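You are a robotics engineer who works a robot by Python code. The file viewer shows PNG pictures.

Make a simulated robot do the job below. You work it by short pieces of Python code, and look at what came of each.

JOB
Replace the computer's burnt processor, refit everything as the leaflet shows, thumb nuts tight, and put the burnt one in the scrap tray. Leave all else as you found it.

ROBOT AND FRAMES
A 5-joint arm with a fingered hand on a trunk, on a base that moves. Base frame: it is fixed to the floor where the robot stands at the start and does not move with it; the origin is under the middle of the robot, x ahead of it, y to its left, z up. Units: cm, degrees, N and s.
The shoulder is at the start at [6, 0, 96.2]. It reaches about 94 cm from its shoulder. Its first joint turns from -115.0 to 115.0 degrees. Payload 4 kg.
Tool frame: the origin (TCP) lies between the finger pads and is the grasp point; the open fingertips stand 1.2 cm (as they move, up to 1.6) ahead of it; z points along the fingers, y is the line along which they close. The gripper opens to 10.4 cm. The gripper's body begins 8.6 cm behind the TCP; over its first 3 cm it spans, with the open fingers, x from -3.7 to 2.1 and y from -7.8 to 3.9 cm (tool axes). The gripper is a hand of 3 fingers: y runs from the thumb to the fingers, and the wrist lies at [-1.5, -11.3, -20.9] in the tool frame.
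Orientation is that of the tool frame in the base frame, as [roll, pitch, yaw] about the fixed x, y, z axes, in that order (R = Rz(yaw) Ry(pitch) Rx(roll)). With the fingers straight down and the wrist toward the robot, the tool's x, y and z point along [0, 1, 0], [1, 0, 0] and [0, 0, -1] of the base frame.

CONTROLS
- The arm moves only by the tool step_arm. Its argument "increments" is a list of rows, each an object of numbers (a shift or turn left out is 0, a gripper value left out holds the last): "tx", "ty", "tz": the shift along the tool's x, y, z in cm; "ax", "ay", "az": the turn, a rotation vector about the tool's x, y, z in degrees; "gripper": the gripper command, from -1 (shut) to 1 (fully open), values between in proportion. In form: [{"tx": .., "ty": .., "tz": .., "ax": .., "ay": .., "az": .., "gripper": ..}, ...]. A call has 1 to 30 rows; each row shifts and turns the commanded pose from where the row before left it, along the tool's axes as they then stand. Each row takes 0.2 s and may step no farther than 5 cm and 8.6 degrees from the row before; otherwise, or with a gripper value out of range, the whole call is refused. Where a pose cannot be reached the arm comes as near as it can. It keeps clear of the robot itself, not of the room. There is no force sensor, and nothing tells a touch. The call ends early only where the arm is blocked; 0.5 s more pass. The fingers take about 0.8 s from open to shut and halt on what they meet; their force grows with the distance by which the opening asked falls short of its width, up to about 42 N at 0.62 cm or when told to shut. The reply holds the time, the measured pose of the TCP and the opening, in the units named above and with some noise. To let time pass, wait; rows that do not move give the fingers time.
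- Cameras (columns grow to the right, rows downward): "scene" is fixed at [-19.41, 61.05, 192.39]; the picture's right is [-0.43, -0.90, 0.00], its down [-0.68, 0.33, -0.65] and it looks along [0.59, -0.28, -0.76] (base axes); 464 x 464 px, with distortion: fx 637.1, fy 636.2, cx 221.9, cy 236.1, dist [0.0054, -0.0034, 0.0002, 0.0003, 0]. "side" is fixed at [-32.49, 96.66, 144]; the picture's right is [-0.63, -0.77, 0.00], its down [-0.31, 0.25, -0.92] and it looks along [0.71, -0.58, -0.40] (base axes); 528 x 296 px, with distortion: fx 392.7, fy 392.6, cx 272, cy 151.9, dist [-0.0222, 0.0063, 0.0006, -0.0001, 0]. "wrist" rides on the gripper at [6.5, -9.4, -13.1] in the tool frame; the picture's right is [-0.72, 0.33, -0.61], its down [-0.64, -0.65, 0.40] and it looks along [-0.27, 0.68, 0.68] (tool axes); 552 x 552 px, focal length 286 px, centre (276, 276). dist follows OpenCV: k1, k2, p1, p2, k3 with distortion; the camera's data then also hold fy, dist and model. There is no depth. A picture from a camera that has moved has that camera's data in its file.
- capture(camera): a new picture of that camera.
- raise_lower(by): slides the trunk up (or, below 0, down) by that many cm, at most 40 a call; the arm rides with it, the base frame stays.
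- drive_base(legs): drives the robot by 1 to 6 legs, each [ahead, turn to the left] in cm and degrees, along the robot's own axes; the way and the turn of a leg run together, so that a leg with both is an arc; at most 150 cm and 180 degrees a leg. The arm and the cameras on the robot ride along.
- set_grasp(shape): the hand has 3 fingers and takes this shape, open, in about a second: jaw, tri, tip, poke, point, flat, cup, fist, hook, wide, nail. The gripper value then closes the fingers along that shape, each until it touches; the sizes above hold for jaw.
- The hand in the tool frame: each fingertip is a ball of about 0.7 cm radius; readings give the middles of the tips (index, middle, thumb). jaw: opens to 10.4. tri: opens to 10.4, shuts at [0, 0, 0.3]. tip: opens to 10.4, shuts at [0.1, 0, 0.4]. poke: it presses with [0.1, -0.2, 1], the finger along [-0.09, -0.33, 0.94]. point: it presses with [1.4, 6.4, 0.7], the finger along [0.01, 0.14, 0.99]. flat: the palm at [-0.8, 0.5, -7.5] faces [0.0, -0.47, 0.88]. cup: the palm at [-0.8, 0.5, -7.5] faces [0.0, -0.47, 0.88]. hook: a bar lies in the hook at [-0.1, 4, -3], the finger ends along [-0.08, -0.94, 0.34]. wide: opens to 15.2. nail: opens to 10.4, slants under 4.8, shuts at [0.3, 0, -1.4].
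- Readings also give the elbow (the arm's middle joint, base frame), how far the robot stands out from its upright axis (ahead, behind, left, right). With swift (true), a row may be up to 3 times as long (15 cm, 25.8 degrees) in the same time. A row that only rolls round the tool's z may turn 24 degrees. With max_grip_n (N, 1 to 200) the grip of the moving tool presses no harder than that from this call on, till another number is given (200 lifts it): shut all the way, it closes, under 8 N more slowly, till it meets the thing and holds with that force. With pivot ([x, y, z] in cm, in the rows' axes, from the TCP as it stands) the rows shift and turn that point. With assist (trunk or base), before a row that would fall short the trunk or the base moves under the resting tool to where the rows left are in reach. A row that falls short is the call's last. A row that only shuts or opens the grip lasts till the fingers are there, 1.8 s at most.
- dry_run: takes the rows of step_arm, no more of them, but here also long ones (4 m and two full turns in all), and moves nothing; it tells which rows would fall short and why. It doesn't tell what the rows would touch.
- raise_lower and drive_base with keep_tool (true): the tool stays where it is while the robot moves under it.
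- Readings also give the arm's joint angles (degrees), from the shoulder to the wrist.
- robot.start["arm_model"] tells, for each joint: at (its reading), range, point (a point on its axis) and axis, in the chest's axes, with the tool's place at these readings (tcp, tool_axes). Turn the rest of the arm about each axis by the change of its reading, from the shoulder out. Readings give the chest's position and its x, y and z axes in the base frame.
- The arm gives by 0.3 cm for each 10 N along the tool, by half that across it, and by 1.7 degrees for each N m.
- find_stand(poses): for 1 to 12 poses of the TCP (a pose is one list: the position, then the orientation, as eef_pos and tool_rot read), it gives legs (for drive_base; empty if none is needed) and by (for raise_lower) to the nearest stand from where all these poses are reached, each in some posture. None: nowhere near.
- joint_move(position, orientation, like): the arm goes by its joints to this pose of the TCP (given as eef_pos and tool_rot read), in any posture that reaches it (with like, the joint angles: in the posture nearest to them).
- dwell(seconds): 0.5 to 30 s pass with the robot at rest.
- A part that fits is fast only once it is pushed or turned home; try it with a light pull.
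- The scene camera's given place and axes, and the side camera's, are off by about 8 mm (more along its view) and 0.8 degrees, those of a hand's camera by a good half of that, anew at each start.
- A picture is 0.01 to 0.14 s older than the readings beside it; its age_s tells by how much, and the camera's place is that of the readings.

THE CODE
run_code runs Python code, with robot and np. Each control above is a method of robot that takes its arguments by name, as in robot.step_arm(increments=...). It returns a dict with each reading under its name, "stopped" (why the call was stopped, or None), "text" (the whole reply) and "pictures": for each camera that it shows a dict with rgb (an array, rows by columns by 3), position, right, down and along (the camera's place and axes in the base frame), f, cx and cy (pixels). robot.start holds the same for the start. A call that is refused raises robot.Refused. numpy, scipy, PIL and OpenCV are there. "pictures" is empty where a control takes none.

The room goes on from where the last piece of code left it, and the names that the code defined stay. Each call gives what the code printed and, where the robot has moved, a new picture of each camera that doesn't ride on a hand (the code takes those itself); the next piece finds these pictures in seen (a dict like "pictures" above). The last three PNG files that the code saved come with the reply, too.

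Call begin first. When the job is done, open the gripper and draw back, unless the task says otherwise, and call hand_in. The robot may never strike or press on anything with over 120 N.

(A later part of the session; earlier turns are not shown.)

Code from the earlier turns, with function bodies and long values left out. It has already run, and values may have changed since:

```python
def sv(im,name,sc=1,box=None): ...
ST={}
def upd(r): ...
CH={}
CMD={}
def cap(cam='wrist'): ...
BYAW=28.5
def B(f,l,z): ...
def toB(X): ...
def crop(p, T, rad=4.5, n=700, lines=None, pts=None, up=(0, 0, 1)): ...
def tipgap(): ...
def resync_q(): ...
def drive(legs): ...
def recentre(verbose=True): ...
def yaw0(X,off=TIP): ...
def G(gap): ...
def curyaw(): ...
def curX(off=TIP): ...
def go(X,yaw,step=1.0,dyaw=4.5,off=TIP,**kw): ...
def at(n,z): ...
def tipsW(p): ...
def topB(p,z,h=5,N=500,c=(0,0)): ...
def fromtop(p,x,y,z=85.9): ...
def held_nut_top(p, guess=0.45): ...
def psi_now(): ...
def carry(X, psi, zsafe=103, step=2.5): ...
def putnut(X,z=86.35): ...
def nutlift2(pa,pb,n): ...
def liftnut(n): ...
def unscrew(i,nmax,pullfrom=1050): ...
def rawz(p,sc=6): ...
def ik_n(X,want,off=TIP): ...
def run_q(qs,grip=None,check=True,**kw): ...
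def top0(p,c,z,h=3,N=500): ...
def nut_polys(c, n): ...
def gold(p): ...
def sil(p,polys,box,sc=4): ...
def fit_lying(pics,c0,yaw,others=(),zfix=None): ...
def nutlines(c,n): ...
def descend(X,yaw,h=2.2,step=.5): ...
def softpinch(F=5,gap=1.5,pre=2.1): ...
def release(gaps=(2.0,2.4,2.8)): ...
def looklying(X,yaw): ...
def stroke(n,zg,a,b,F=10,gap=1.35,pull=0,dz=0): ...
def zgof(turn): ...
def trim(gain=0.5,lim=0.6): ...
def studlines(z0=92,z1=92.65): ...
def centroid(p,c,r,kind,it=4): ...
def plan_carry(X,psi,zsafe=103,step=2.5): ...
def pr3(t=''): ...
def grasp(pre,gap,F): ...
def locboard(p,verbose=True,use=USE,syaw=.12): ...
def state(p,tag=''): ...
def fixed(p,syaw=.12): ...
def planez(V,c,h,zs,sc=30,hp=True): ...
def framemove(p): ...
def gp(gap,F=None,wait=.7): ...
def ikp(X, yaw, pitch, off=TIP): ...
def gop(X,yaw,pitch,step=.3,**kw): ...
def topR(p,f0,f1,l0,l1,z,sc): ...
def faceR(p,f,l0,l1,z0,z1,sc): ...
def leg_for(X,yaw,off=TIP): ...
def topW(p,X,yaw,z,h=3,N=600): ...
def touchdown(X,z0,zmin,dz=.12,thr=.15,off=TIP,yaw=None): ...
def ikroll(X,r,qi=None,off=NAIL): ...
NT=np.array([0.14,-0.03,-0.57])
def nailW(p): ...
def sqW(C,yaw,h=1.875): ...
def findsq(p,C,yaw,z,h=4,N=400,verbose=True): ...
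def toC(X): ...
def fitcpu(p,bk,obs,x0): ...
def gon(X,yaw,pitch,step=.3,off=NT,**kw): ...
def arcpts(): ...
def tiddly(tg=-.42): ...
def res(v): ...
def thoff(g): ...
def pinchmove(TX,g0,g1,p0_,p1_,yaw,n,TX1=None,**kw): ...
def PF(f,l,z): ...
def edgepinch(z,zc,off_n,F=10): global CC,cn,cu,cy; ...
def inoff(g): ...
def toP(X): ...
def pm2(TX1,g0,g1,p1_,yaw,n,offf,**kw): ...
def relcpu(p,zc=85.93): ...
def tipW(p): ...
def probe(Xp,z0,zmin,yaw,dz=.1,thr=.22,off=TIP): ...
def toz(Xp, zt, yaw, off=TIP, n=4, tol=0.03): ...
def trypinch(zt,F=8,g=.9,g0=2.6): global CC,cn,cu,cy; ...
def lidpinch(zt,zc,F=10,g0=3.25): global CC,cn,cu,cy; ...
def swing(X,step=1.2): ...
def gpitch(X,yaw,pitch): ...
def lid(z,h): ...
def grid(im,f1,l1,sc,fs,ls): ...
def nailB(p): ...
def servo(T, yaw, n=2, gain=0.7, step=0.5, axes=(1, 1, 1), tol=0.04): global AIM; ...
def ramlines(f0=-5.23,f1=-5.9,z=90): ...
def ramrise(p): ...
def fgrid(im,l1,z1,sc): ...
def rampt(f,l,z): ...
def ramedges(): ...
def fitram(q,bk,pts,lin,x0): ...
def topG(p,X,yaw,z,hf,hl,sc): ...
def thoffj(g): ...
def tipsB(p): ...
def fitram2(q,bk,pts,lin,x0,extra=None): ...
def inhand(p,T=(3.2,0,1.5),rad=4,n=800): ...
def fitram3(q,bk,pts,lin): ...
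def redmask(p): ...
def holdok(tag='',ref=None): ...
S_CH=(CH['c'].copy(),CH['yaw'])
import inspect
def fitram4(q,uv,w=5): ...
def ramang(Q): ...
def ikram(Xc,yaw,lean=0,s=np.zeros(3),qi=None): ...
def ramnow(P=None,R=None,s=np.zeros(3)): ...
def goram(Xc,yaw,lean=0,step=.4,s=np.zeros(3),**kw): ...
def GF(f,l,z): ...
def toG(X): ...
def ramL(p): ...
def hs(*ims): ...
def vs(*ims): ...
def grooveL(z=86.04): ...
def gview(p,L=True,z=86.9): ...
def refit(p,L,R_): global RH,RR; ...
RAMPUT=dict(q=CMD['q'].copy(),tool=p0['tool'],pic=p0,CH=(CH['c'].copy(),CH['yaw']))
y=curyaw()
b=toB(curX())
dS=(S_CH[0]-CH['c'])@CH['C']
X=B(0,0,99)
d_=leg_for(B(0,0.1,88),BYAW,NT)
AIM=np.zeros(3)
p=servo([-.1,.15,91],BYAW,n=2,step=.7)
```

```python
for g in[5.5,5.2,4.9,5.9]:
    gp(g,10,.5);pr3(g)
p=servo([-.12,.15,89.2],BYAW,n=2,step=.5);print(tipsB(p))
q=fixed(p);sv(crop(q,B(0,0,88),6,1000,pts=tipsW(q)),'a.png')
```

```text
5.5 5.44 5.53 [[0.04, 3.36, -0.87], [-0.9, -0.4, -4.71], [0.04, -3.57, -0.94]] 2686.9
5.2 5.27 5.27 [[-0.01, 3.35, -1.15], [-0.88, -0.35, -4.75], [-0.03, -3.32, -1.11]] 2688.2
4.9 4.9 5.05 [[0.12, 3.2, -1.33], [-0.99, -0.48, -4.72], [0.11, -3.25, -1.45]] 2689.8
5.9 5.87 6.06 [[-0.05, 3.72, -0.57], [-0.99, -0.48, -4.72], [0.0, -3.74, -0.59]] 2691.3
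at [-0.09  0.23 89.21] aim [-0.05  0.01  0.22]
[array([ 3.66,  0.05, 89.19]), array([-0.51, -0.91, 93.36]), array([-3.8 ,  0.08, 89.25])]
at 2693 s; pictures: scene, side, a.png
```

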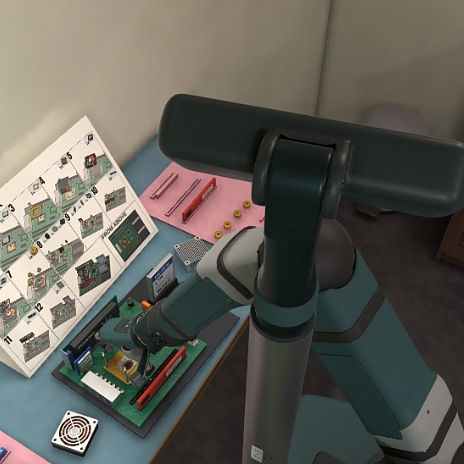

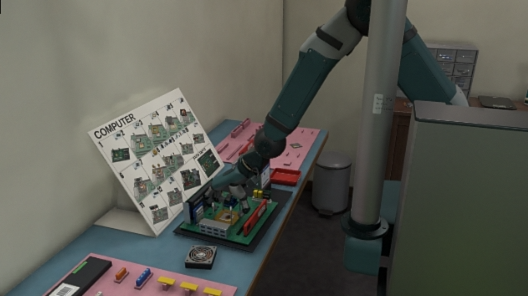

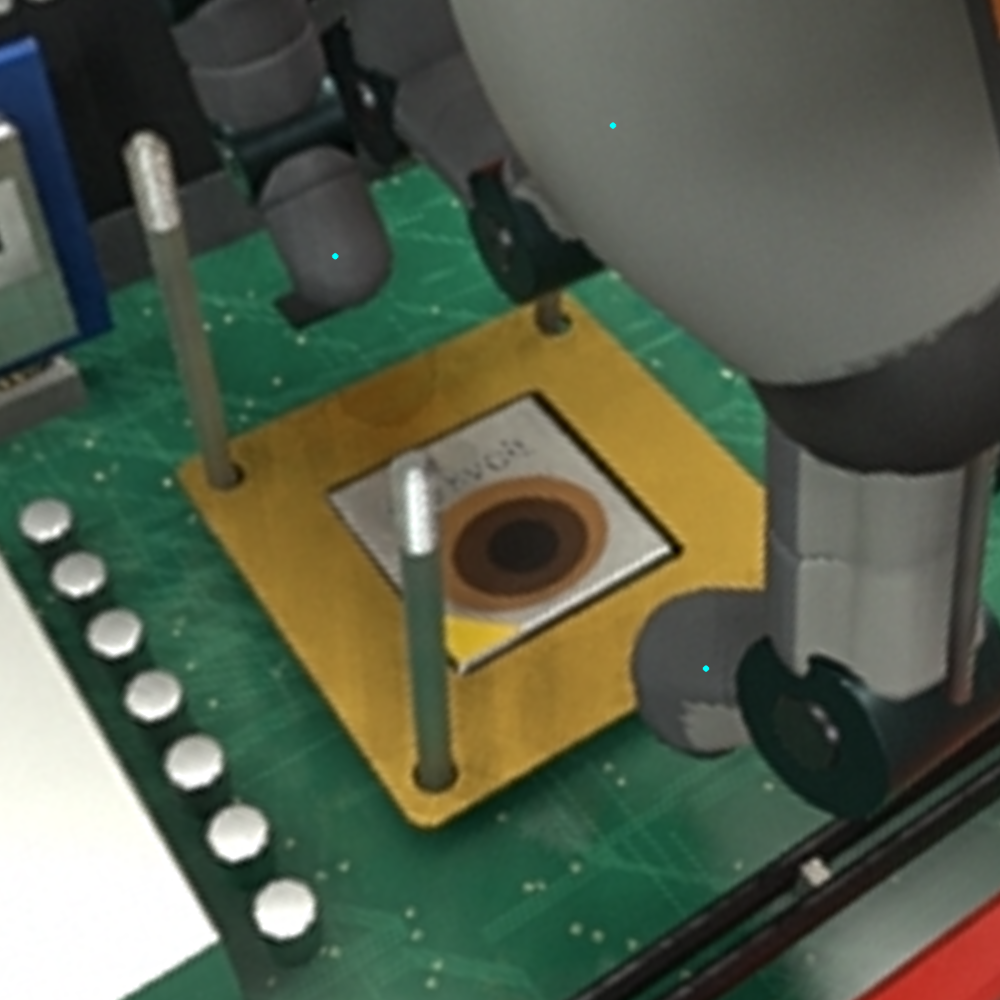

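```python
p=servo([-.12,.15,88.45],BYAW,n=2,step=.3,gain=.6);print(tipsB(p))
p=servo([-.12,.15,88.03],BYAW,n=1,step=.2,gain=.0);print(tipsB(p));a=p
gp(4.6,8,.7);pr3('shut');p=cap();print(nailB(p),tipsB(p))
sv(hs(*[crop(fixed(r),B(0,0,88),5,800,pts=tipsW(fixed(r))) for r in(a,p)]),'a.png')
```

```text
at [-0.15  0.13 88.47] aim [-0.05  0.02  0.17]
[array([ 3.58, -0.  , 88.46]), array([-0.57, -1.  , 92.63]), array([-3.86, -0.02, 88.52])]
at [-0.22  0.11 88.04] aim [-0.05  0.02  0.17]
[array([ 3.48, -0.16, 88.07]), array([-0.64, -1.02, 92.19]), array([-3.93, -0.03, 88.08])]
shut 4.63 4.69 [[0.07, 3.03, -1.38], [-0.99, -0.48, -4.72], [0.15, -3.06, -1.49]] 2696.9
[-0.2   0.18 88.  ] [array([ 2.86,  0.11, 88.79]), array([-0.63, -0.96, 92.15]), array([-3.23,  0.18, 88.93])]
at 2697 s; pictures: scene, side, a.png
```

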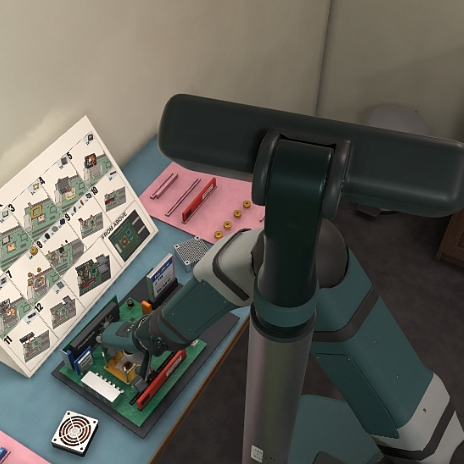

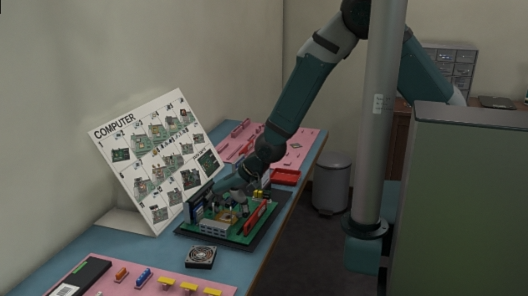

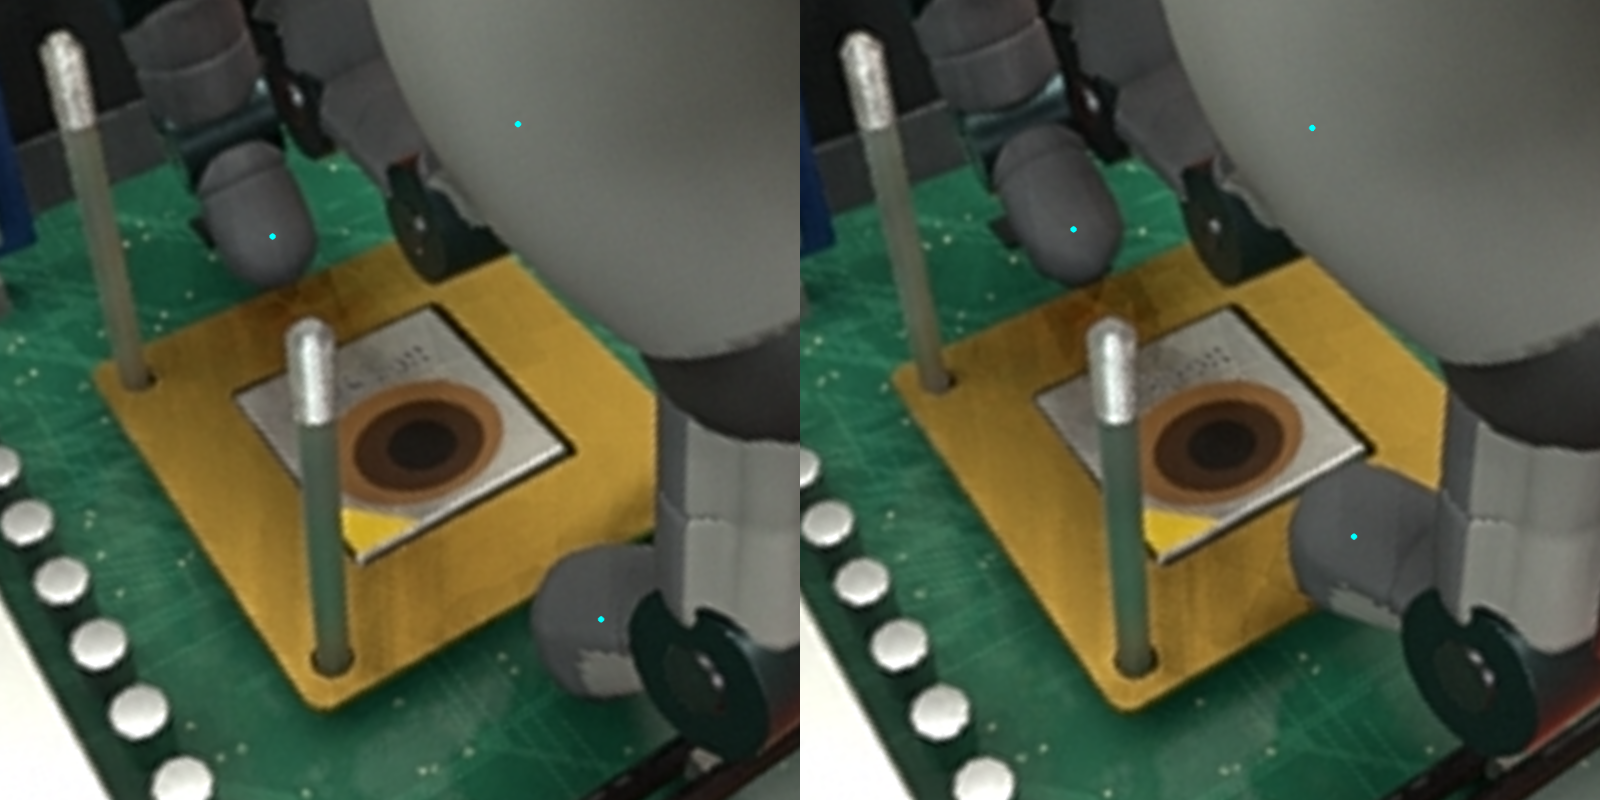

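```python
gp(5.9,10,.5)
p=servo([-.10,.15,87.75],BYAW,n=1,step=.15,gain=.0);print(tipsB(p),p['tool'][0]-CMD['p']);a=p;pr3()
gp(5.2,8,.7);pr3('shut');p=cap();print(nailB(p),tipsB(p))
def fv(r,T=(0,0,88),rad=5,n=800):
    q=fixed(r);return crop(q,B(*T),rad,n,pts=tipsW(q))
sv(hs(fv(a),fv(p)),'a.png')
```

```text
at [-0.12  0.19 87.78] aim [-0.05  0.02  0.17]
[array([ 3.62,  0.12, 87.84]), array([-0.55, -0.94, 91.93]), array([-3.73,  0.08, 87.93])] [-0.01  0.02 -0.04]
 5.89 5.95 [[0.06, 3.71, -0.64], [-0.99, -0.48, -4.72], [0.04, -3.64, -0.7]] 2699.1
shut 5.51 5.09 [[-0.04, 3.28, -0.75], [-0.88, -0.23, -5.82], [0.02, -3.21, -0.87]] 2701.3
[-0.11  0.19 87.77] [array([ 3.2 ,  0.02, 87.94]), array([-0.3 , -0.84, 93.02]), array([-3.29,  0.07, 88.07])]
at 2701 s; pictures: scene, side, a.png
```

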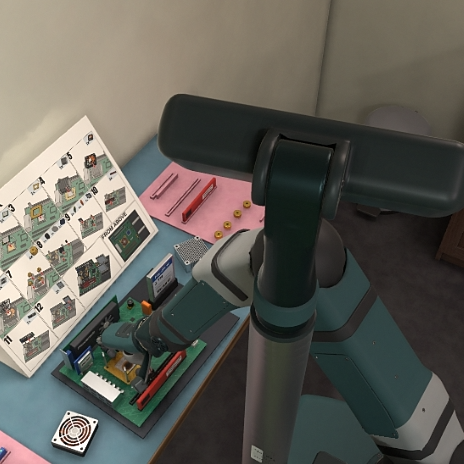

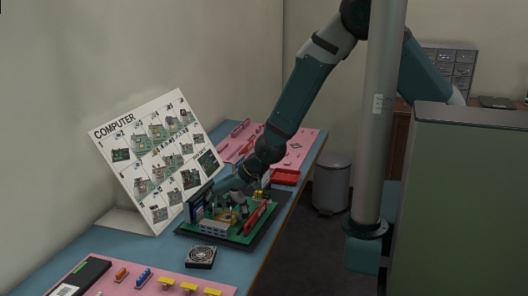

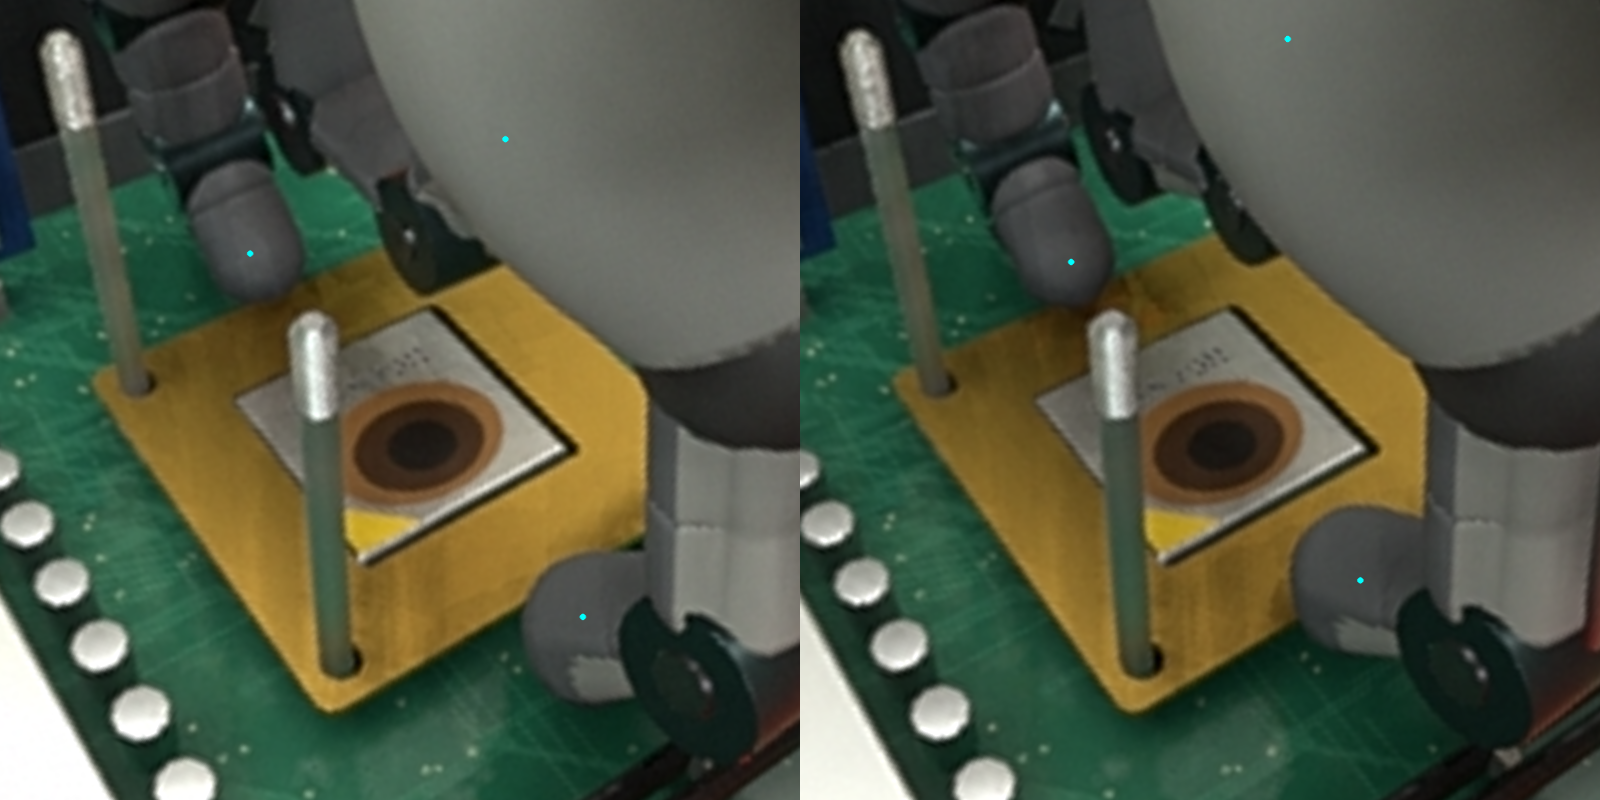

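```python
b=p;go(curX(NT)+[0,0,.7],BYAW,step=.15,off=NT);upd(robot.dwell(seconds=.7));pr3('lift');p=cap();print(nailB(p),tipsB(p))
sv(hs(fv(b),fv(p)),'a.png')
```

```text
lift 5.14 5.45 [[0.16, 3.29, -1.06], [-0.96, -0.39, -4.92], [0.05, -3.56, -1.22]] 2703.5
[-0.2   0.2  88.43] [array([ 3.12,  0.22, 88.91]), array([-0.55, -0.91, 92.78]), array([-3.73,  0.1 , 89.09])]
at 2703 s; pictures: scene, side, a.png
```

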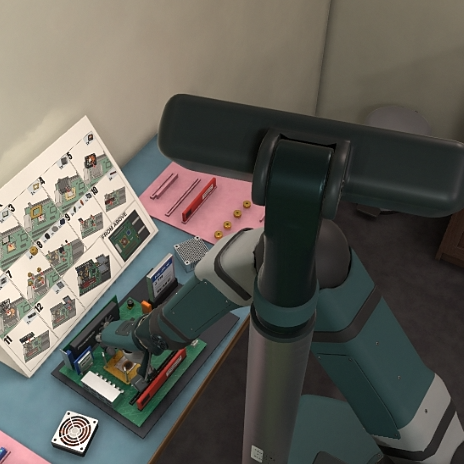

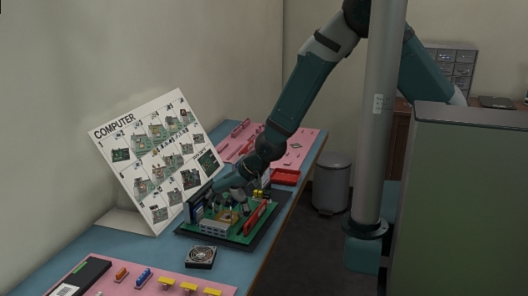

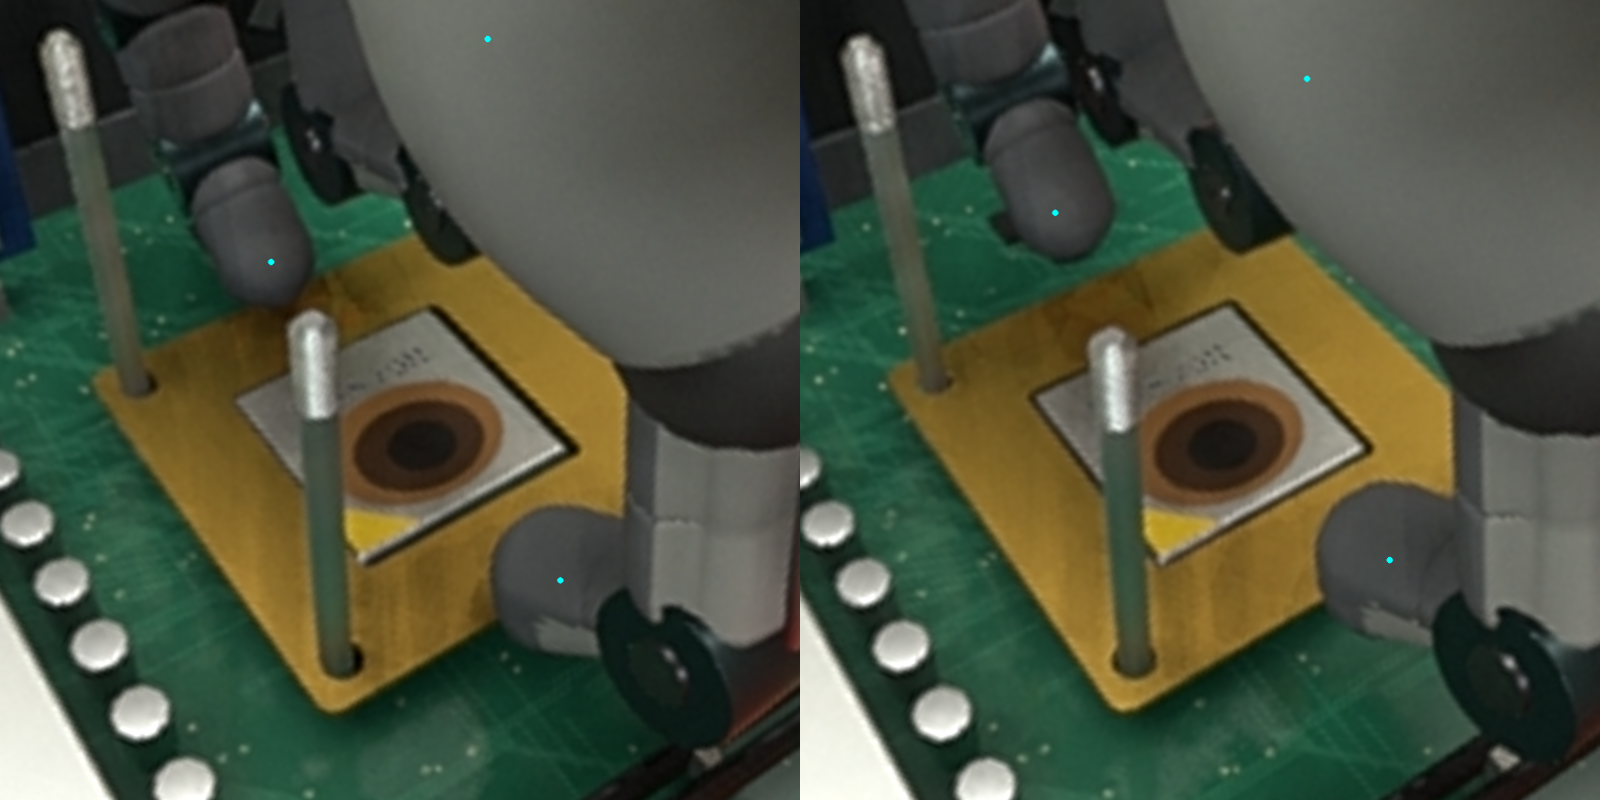

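```python
gp(5.9,10,.5)
p=servo([-.10,.15,87.72],BYAW,n=1,step=.2,gain=.0);print(tipsB(p),p['tool'][0]-CMD['p']);a=p;pr3()
gp(4.0,8,.7);pr3('shut');p=cap();print(nailB(p),tipsB(p));v=[p]
if ST['finger_gap']>4.9:
    for k in range(5):
        go(curX(NT)+[0,0,.17],BYAW,step=.1,off=NT);pr3('lift');p=cap();print(nailB(p),tipsB(p));v.append(p)
        if ST['finger_gap']<4.7:break
ims=[fv(r,rad=4.5,n=520) for r in v];ims+=[ims[-1]*0]*(6-len(ims));sv(vs(hs(*ims[:3]),hs(*ims[3:])),'a.png')
```

```text
at [-0.11  0.22 87.79] aim [-0.05  0.02  0.17]
[array([ 3.63,  0.06, 87.7 ]), array([-0.46, -0.81, 91.91]), array([-3.87,  0.06, 88.  ])] [-0.02  0.08 -0.04]
 5.89 6.1 [[-0.03, 3.71, -0.48], [-0.88, -0.39, -4.69], [-0.01, -3.79, -0.77]] 2706.0
shut 4.02 4.18 [[0.07, 2.71, -1.41], [-0.88, -0.39, -4.69], [0.06, -2.87, -1.5]] 2708.4
[-0.14  0.24 87.64] [array([ 2.6 ,  0.17, 88.47]), array([-0.49, -0.79, 91.76]), array([-2.98,  0.15, 88.57])]
at 2708 s; pictures: scene, side, a.png
```

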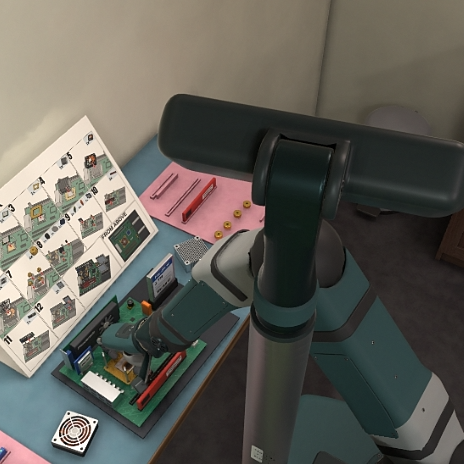

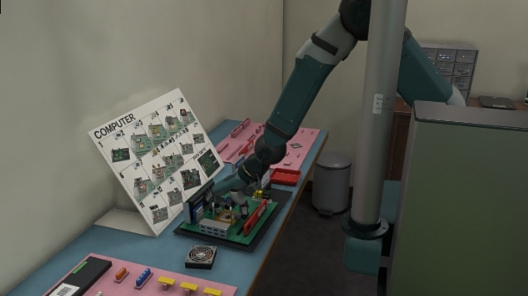

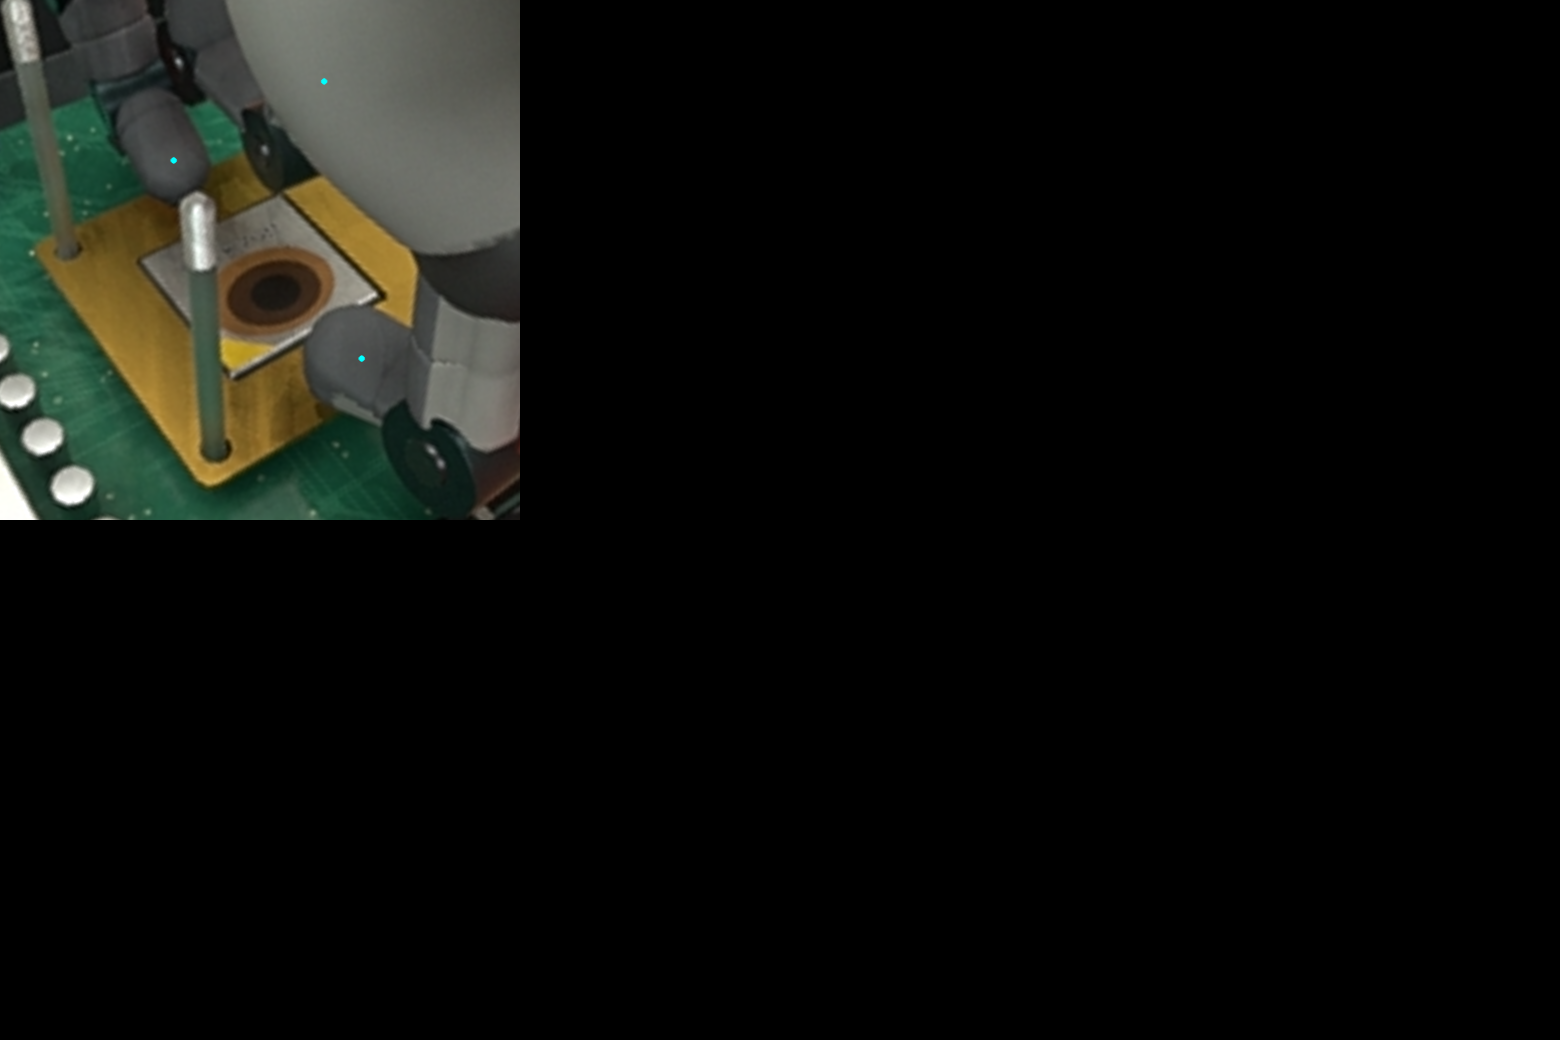

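```python
go(curX(NT)+[0,0,.2],BYAW,off=NT);gp(5.9,10,.5)
p=servo([-.12,.15,87.7],BYAW,n=1,step=.2,gain=.0);print(tipsB(p),p['tool'][0]-CMD['p']);pr3()
p=servo([-.12,.15,87.38],BYAW,n=1,step=.1,gain=.0);print(tipsB(p),p['tool'][0]-CMD['p']);a=p;pr3()
gp(4.0,12,.7);pr3('shut');p=cap();print(nailB(p),tipsB(p),p['tool'][0]-CMD['p'])
sv(hs(fv(a),fv(p)),'a.png')
```

```text
at [-0.18  0.18 87.79] aim [-0.05  0.02  0.17]
[array([ 3.62,  0.04, 87.7 ]), array([-0.53, -0.85, 91.91]), array([-3.9 ,  0.08, 87.84])] [-0.07  0.02  0.  ]
 5.94 6.12 [[0.0, 3.77, -0.49], [-0.88, -0.39, -4.69], [0.05, -3.75, -0.62]] 2711.2
at [-0.15  0.19 87.66] aim [-0.05  0.02  0.17]
[array([ 3.56,  0.04, 87.68]), array([-0.5 , -0.84, 91.78]), array([-3.89,  0.01, 87.84])] [-0.05  0.04  0.24]
 5.87 6.05 [[-0.01, 3.68, -0.59], [-0.88, -0.39, -4.69], [-0.03, -3.77, -0.74]] 2712.3
shut 4.9 4.64 [[-0.02, 3.42, -0.88], [-0.96, -0.43, -5.25], [-0.06, -2.62, -1.5]] 2714.5
[-0.08  0.18 87.52] [array([ 3.37,  0.02, 87.84]), array([-0.48, -0.93, 92.2 ]), array([-2.67, -0.03, 88.45])] [0.   0.06 0.13]
at 2715 s; pictures: scene, side, a.png
```

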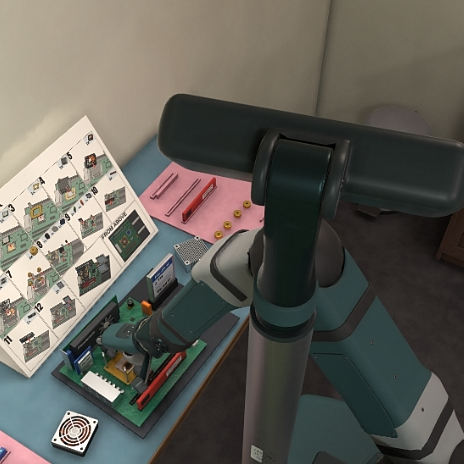

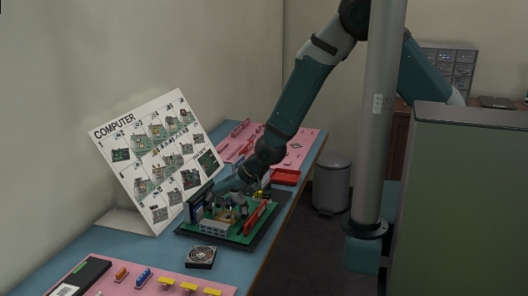

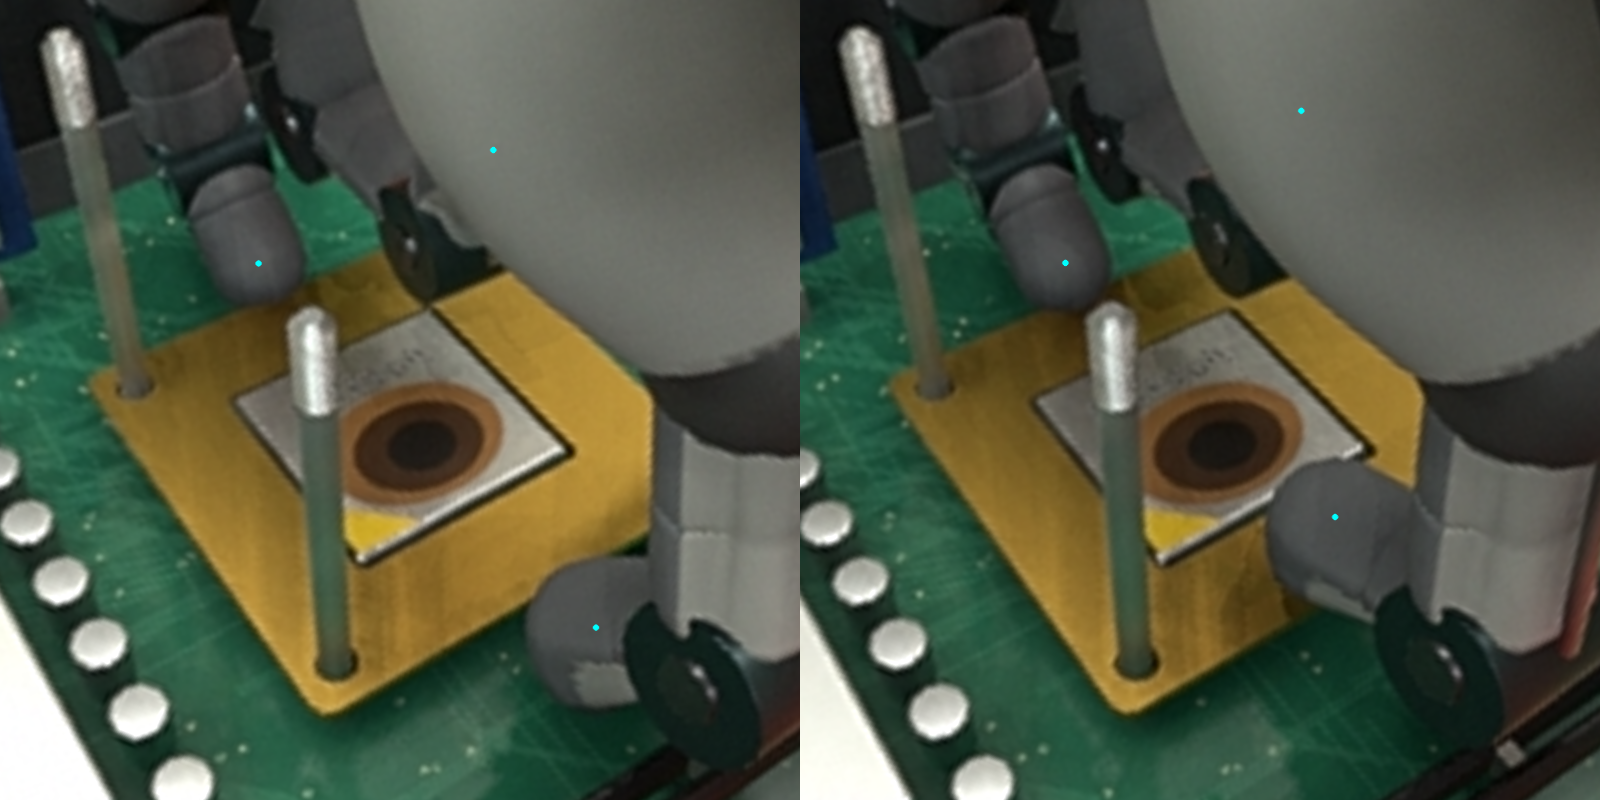

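```python
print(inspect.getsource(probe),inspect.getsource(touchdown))
go(curX(NT)+[0,0,.3],BYAW,off=NT);gp(5.9,10,.5);go(B(-.17,.17,88.5),BYAW,step=.3,off=NT);gp(3.9,8,.5);pr3()
for z in np.arange(88.1,87.1,-.12):
    go(B(-.17,.17,z),BYAW,off=NT);ps=[cap() for _ in range(2)]
    zm=np.mean([nailW(r)[2] for r in ps]);zb=np.mean([nailB(r)[2] for r in ps]);print(round(z,2),round(zm,2),round(zb,2),round(zm-z,2),ST['fingertips'][0],ST['fingertips'][2])
    if zm-z>.2:break
sv(fv(ps[-1]),'a.png');go(B(-.17,.17,88.3),BYAW,off=NT)
```

```text
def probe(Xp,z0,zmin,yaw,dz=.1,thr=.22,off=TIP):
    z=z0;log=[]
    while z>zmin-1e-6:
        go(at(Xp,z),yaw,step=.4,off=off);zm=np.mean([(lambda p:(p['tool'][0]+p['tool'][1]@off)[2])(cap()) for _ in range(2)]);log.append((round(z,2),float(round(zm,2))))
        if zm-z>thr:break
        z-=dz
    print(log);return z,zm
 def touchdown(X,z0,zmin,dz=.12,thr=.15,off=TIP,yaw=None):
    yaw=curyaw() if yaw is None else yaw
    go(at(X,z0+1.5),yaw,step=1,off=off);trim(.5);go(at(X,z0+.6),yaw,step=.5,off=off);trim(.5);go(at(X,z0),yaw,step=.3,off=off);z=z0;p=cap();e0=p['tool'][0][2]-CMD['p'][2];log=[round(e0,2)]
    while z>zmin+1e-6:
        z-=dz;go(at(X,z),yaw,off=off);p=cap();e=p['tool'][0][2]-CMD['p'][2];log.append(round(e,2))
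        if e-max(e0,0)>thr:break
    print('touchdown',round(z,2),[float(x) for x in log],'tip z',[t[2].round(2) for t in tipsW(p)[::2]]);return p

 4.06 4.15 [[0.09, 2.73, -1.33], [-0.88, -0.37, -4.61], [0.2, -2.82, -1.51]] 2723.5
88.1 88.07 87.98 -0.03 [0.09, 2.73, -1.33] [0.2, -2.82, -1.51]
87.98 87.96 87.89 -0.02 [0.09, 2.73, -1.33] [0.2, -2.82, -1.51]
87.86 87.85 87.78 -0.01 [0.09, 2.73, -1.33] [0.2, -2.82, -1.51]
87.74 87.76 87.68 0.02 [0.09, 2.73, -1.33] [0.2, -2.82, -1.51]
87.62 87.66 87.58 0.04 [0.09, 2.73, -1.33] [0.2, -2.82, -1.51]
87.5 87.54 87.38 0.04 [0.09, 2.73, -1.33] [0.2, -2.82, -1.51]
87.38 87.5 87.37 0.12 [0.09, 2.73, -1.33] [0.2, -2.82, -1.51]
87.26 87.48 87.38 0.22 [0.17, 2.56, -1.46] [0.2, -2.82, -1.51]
at 2728 s; pictures: scene, side, a.png
```

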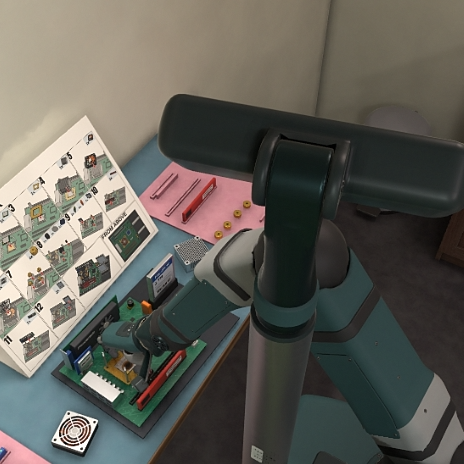

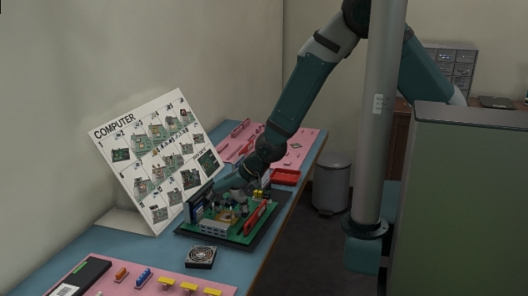

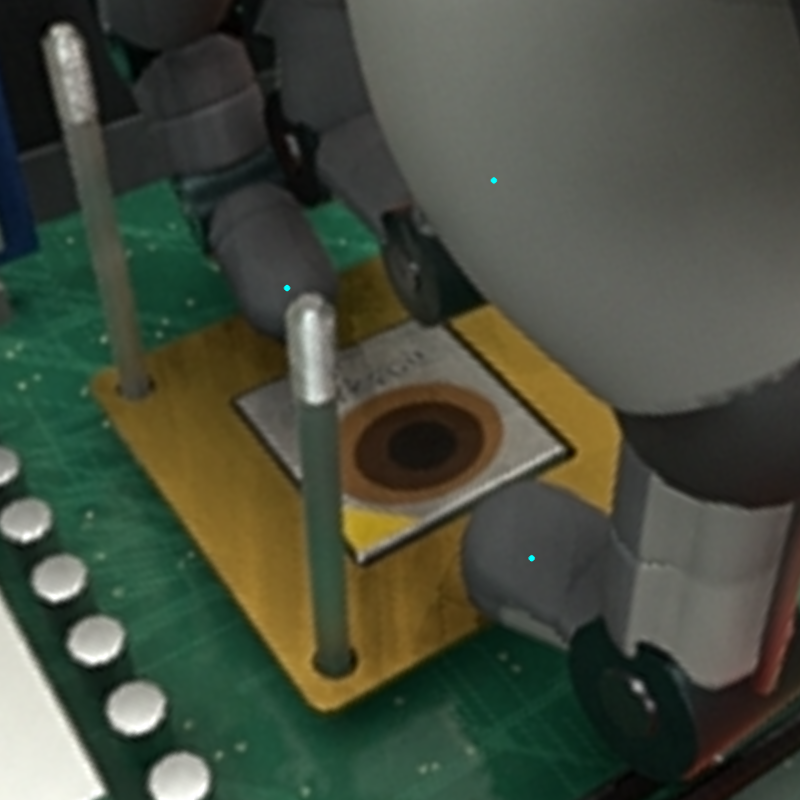

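```python
gp(5.9,8,.5)
def gof(f,l,z,pitch=1.0,step=.2): gon(B(*(np.array([f,l,z])+AIM)),BYAW,pitch,step=step)
def rep(tag=''):
    p=cap();T=tipsB(p);print(tag,'gap',ST['finger_gap'],'N',nailB(p),'ez',round(p['tool'][0][2]-CMD['p'][2],2),'idx',T[0],'th',T[2],'tool',p['tips'][0,1:],p['tips'][2,1:],p['tips'][1,2]);return p
def panel(v,rad=4.3,n=520,T=(0,0,88)):
    ims=[fv(r,T,rad=rad,n=n) for r in v]
    while len(ims)%3: ims.append(ims[-1]*0)
    return vs(*[hs(*ims[i:i+3]) for i in range(0,len(ims),3)])
gof(-.08,.15,87.9);gof(-.08,.15,87.62,step=.1);v=[rep('open')]
for g in(5.5,5.15,4.8,4.4):
    gp(g,8,.5);v.append(rep(g))
    if g<5 and ST['finger_gap']<g+.15:break
sv(panel(v),'a.png')
```

```text
open gap 5.93 N [-0.16  0.22 87.75] ez 0.08 idx [ 3.59  0.05 87.71] th [-3.81  0.04 87.85] tool [ 3.72 -0.47] [-3.68 -0.72] -4.61
5.5 gap 5.84 N [-0.07  0.21 87.73] ez 0.08 idx [ 3.4   0.08 87.85] th [-3.42 -0.02 87.8 ] tool [ 3.44 -0.63] [-3.38 -0.7 ] -5.4
5.15 gap 5.84 N [-0.07  0.21 87.73] ez 0.08 idx [ 3.4   0.08 87.85] th [-3.42 -0.02 87.8 ] tool [ 3.44 -0.63] [-3.38 -0.7 ] -5.4
4.8 gap 5.84 N [-0.07  0.21 87.73] ez 0.08 idx [ 3.4   0.08 87.86] th [-3.42 -0.02 87.8 ] tool [ 3.44 -0.63] [-3.38 -0.7 ] -5.4
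4.4 gap 5.84 N [-0.08  0.21 87.73] ez 0.08 idx [ 3.39  0.08 87.86] th [-3.43 -0.02 87.8 ] tool [ 3.44 -0.63] [-3.38 -0.7 ] -5.4
at 2737 s; pictures: scene, side, a.png
```

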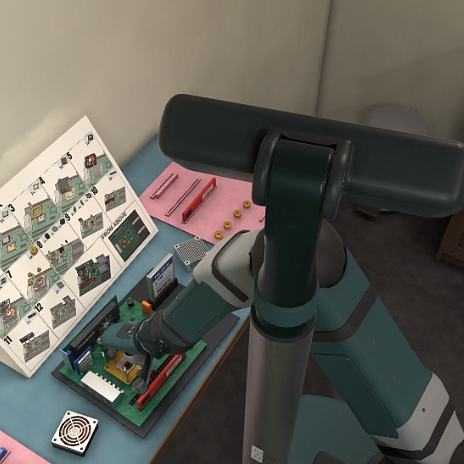

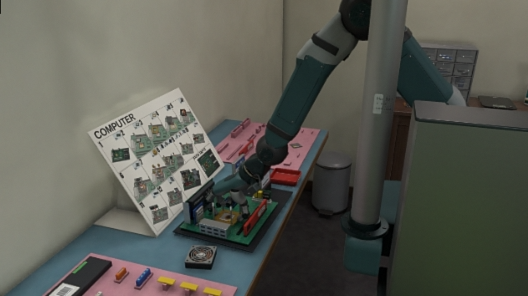

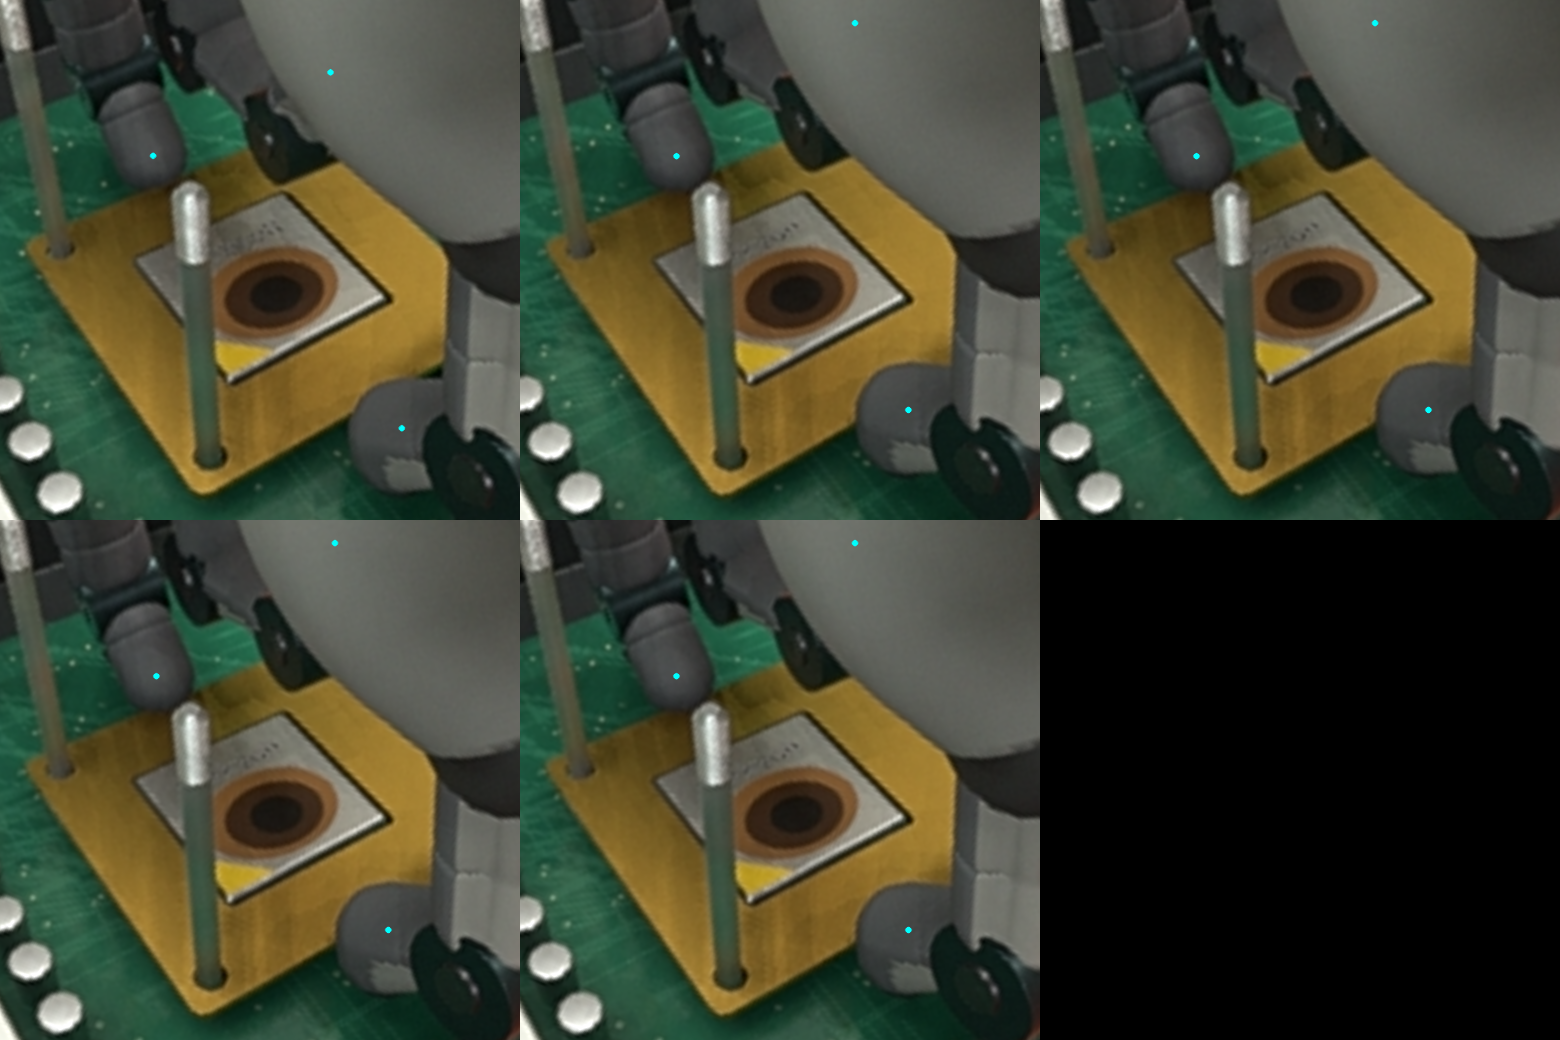

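```python
v=[]
for z in(87.8,87.95,88.1,88.25,88.4,88.6):
    gof(-.08,.15,z,step=.1);v.append(rep(z))
    if ST['finger_gap']<4.6:break
sv(panel(v),'a.png')
```

```text
87.8 gap 5.81 N [-0.11  0.16 87.84] ez 0.03 idx [ 3.36  0.04 87.96] th [-3.46 -0.07 87.91] tool [ 3.44 -0.63] [-3.38 -0.7 ] -5.4
87.95 gap 5.63 N [-0.12  0.13 87.87] ez -0.03 idx [ 3.22  0.04 88.04] th [-3.36 -0.04 88.16] tool [ 3.31 -0.69] [-3.27 -0.91] -5.5
88.1 gap 5.53 N [-0.07  0.17 88.02] ez -0.07 idx [ 3.22  0.03 88.4 ] th [-3.18  0.03 88.42] tool [ 3.26 -0.9 ] [-3.14 -1.01] -5.69
88.25 gap 5.55 N [-0.09  0.19 88.12] ez -0.16 idx [ 3.19  0.05 88.5 ] th [-3.21  0.05 88.51] tool [ 3.26 -0.9 ] [-3.14 -1.01] -5.84
88.4 gap 5.5 N [-0.1   0.21 88.24] ez -0.16 idx [ 3.18  0.06 88.62] th [-3.11  0.03 88.6 ] tool [ 3.26 -0.9 ] [-3.03 -0.98] -5.87
88.6 gap 5.49 N [-0.11  0.19 88.45] ez -0.11 idx [ 3.17  0.04 88.84] th [-3.12 -0.   88.81] tool [ 3.26 -0.9 ] [-3.03 -0.98] -5.87
at 2741 s; pictures: scene, side, a.png
```

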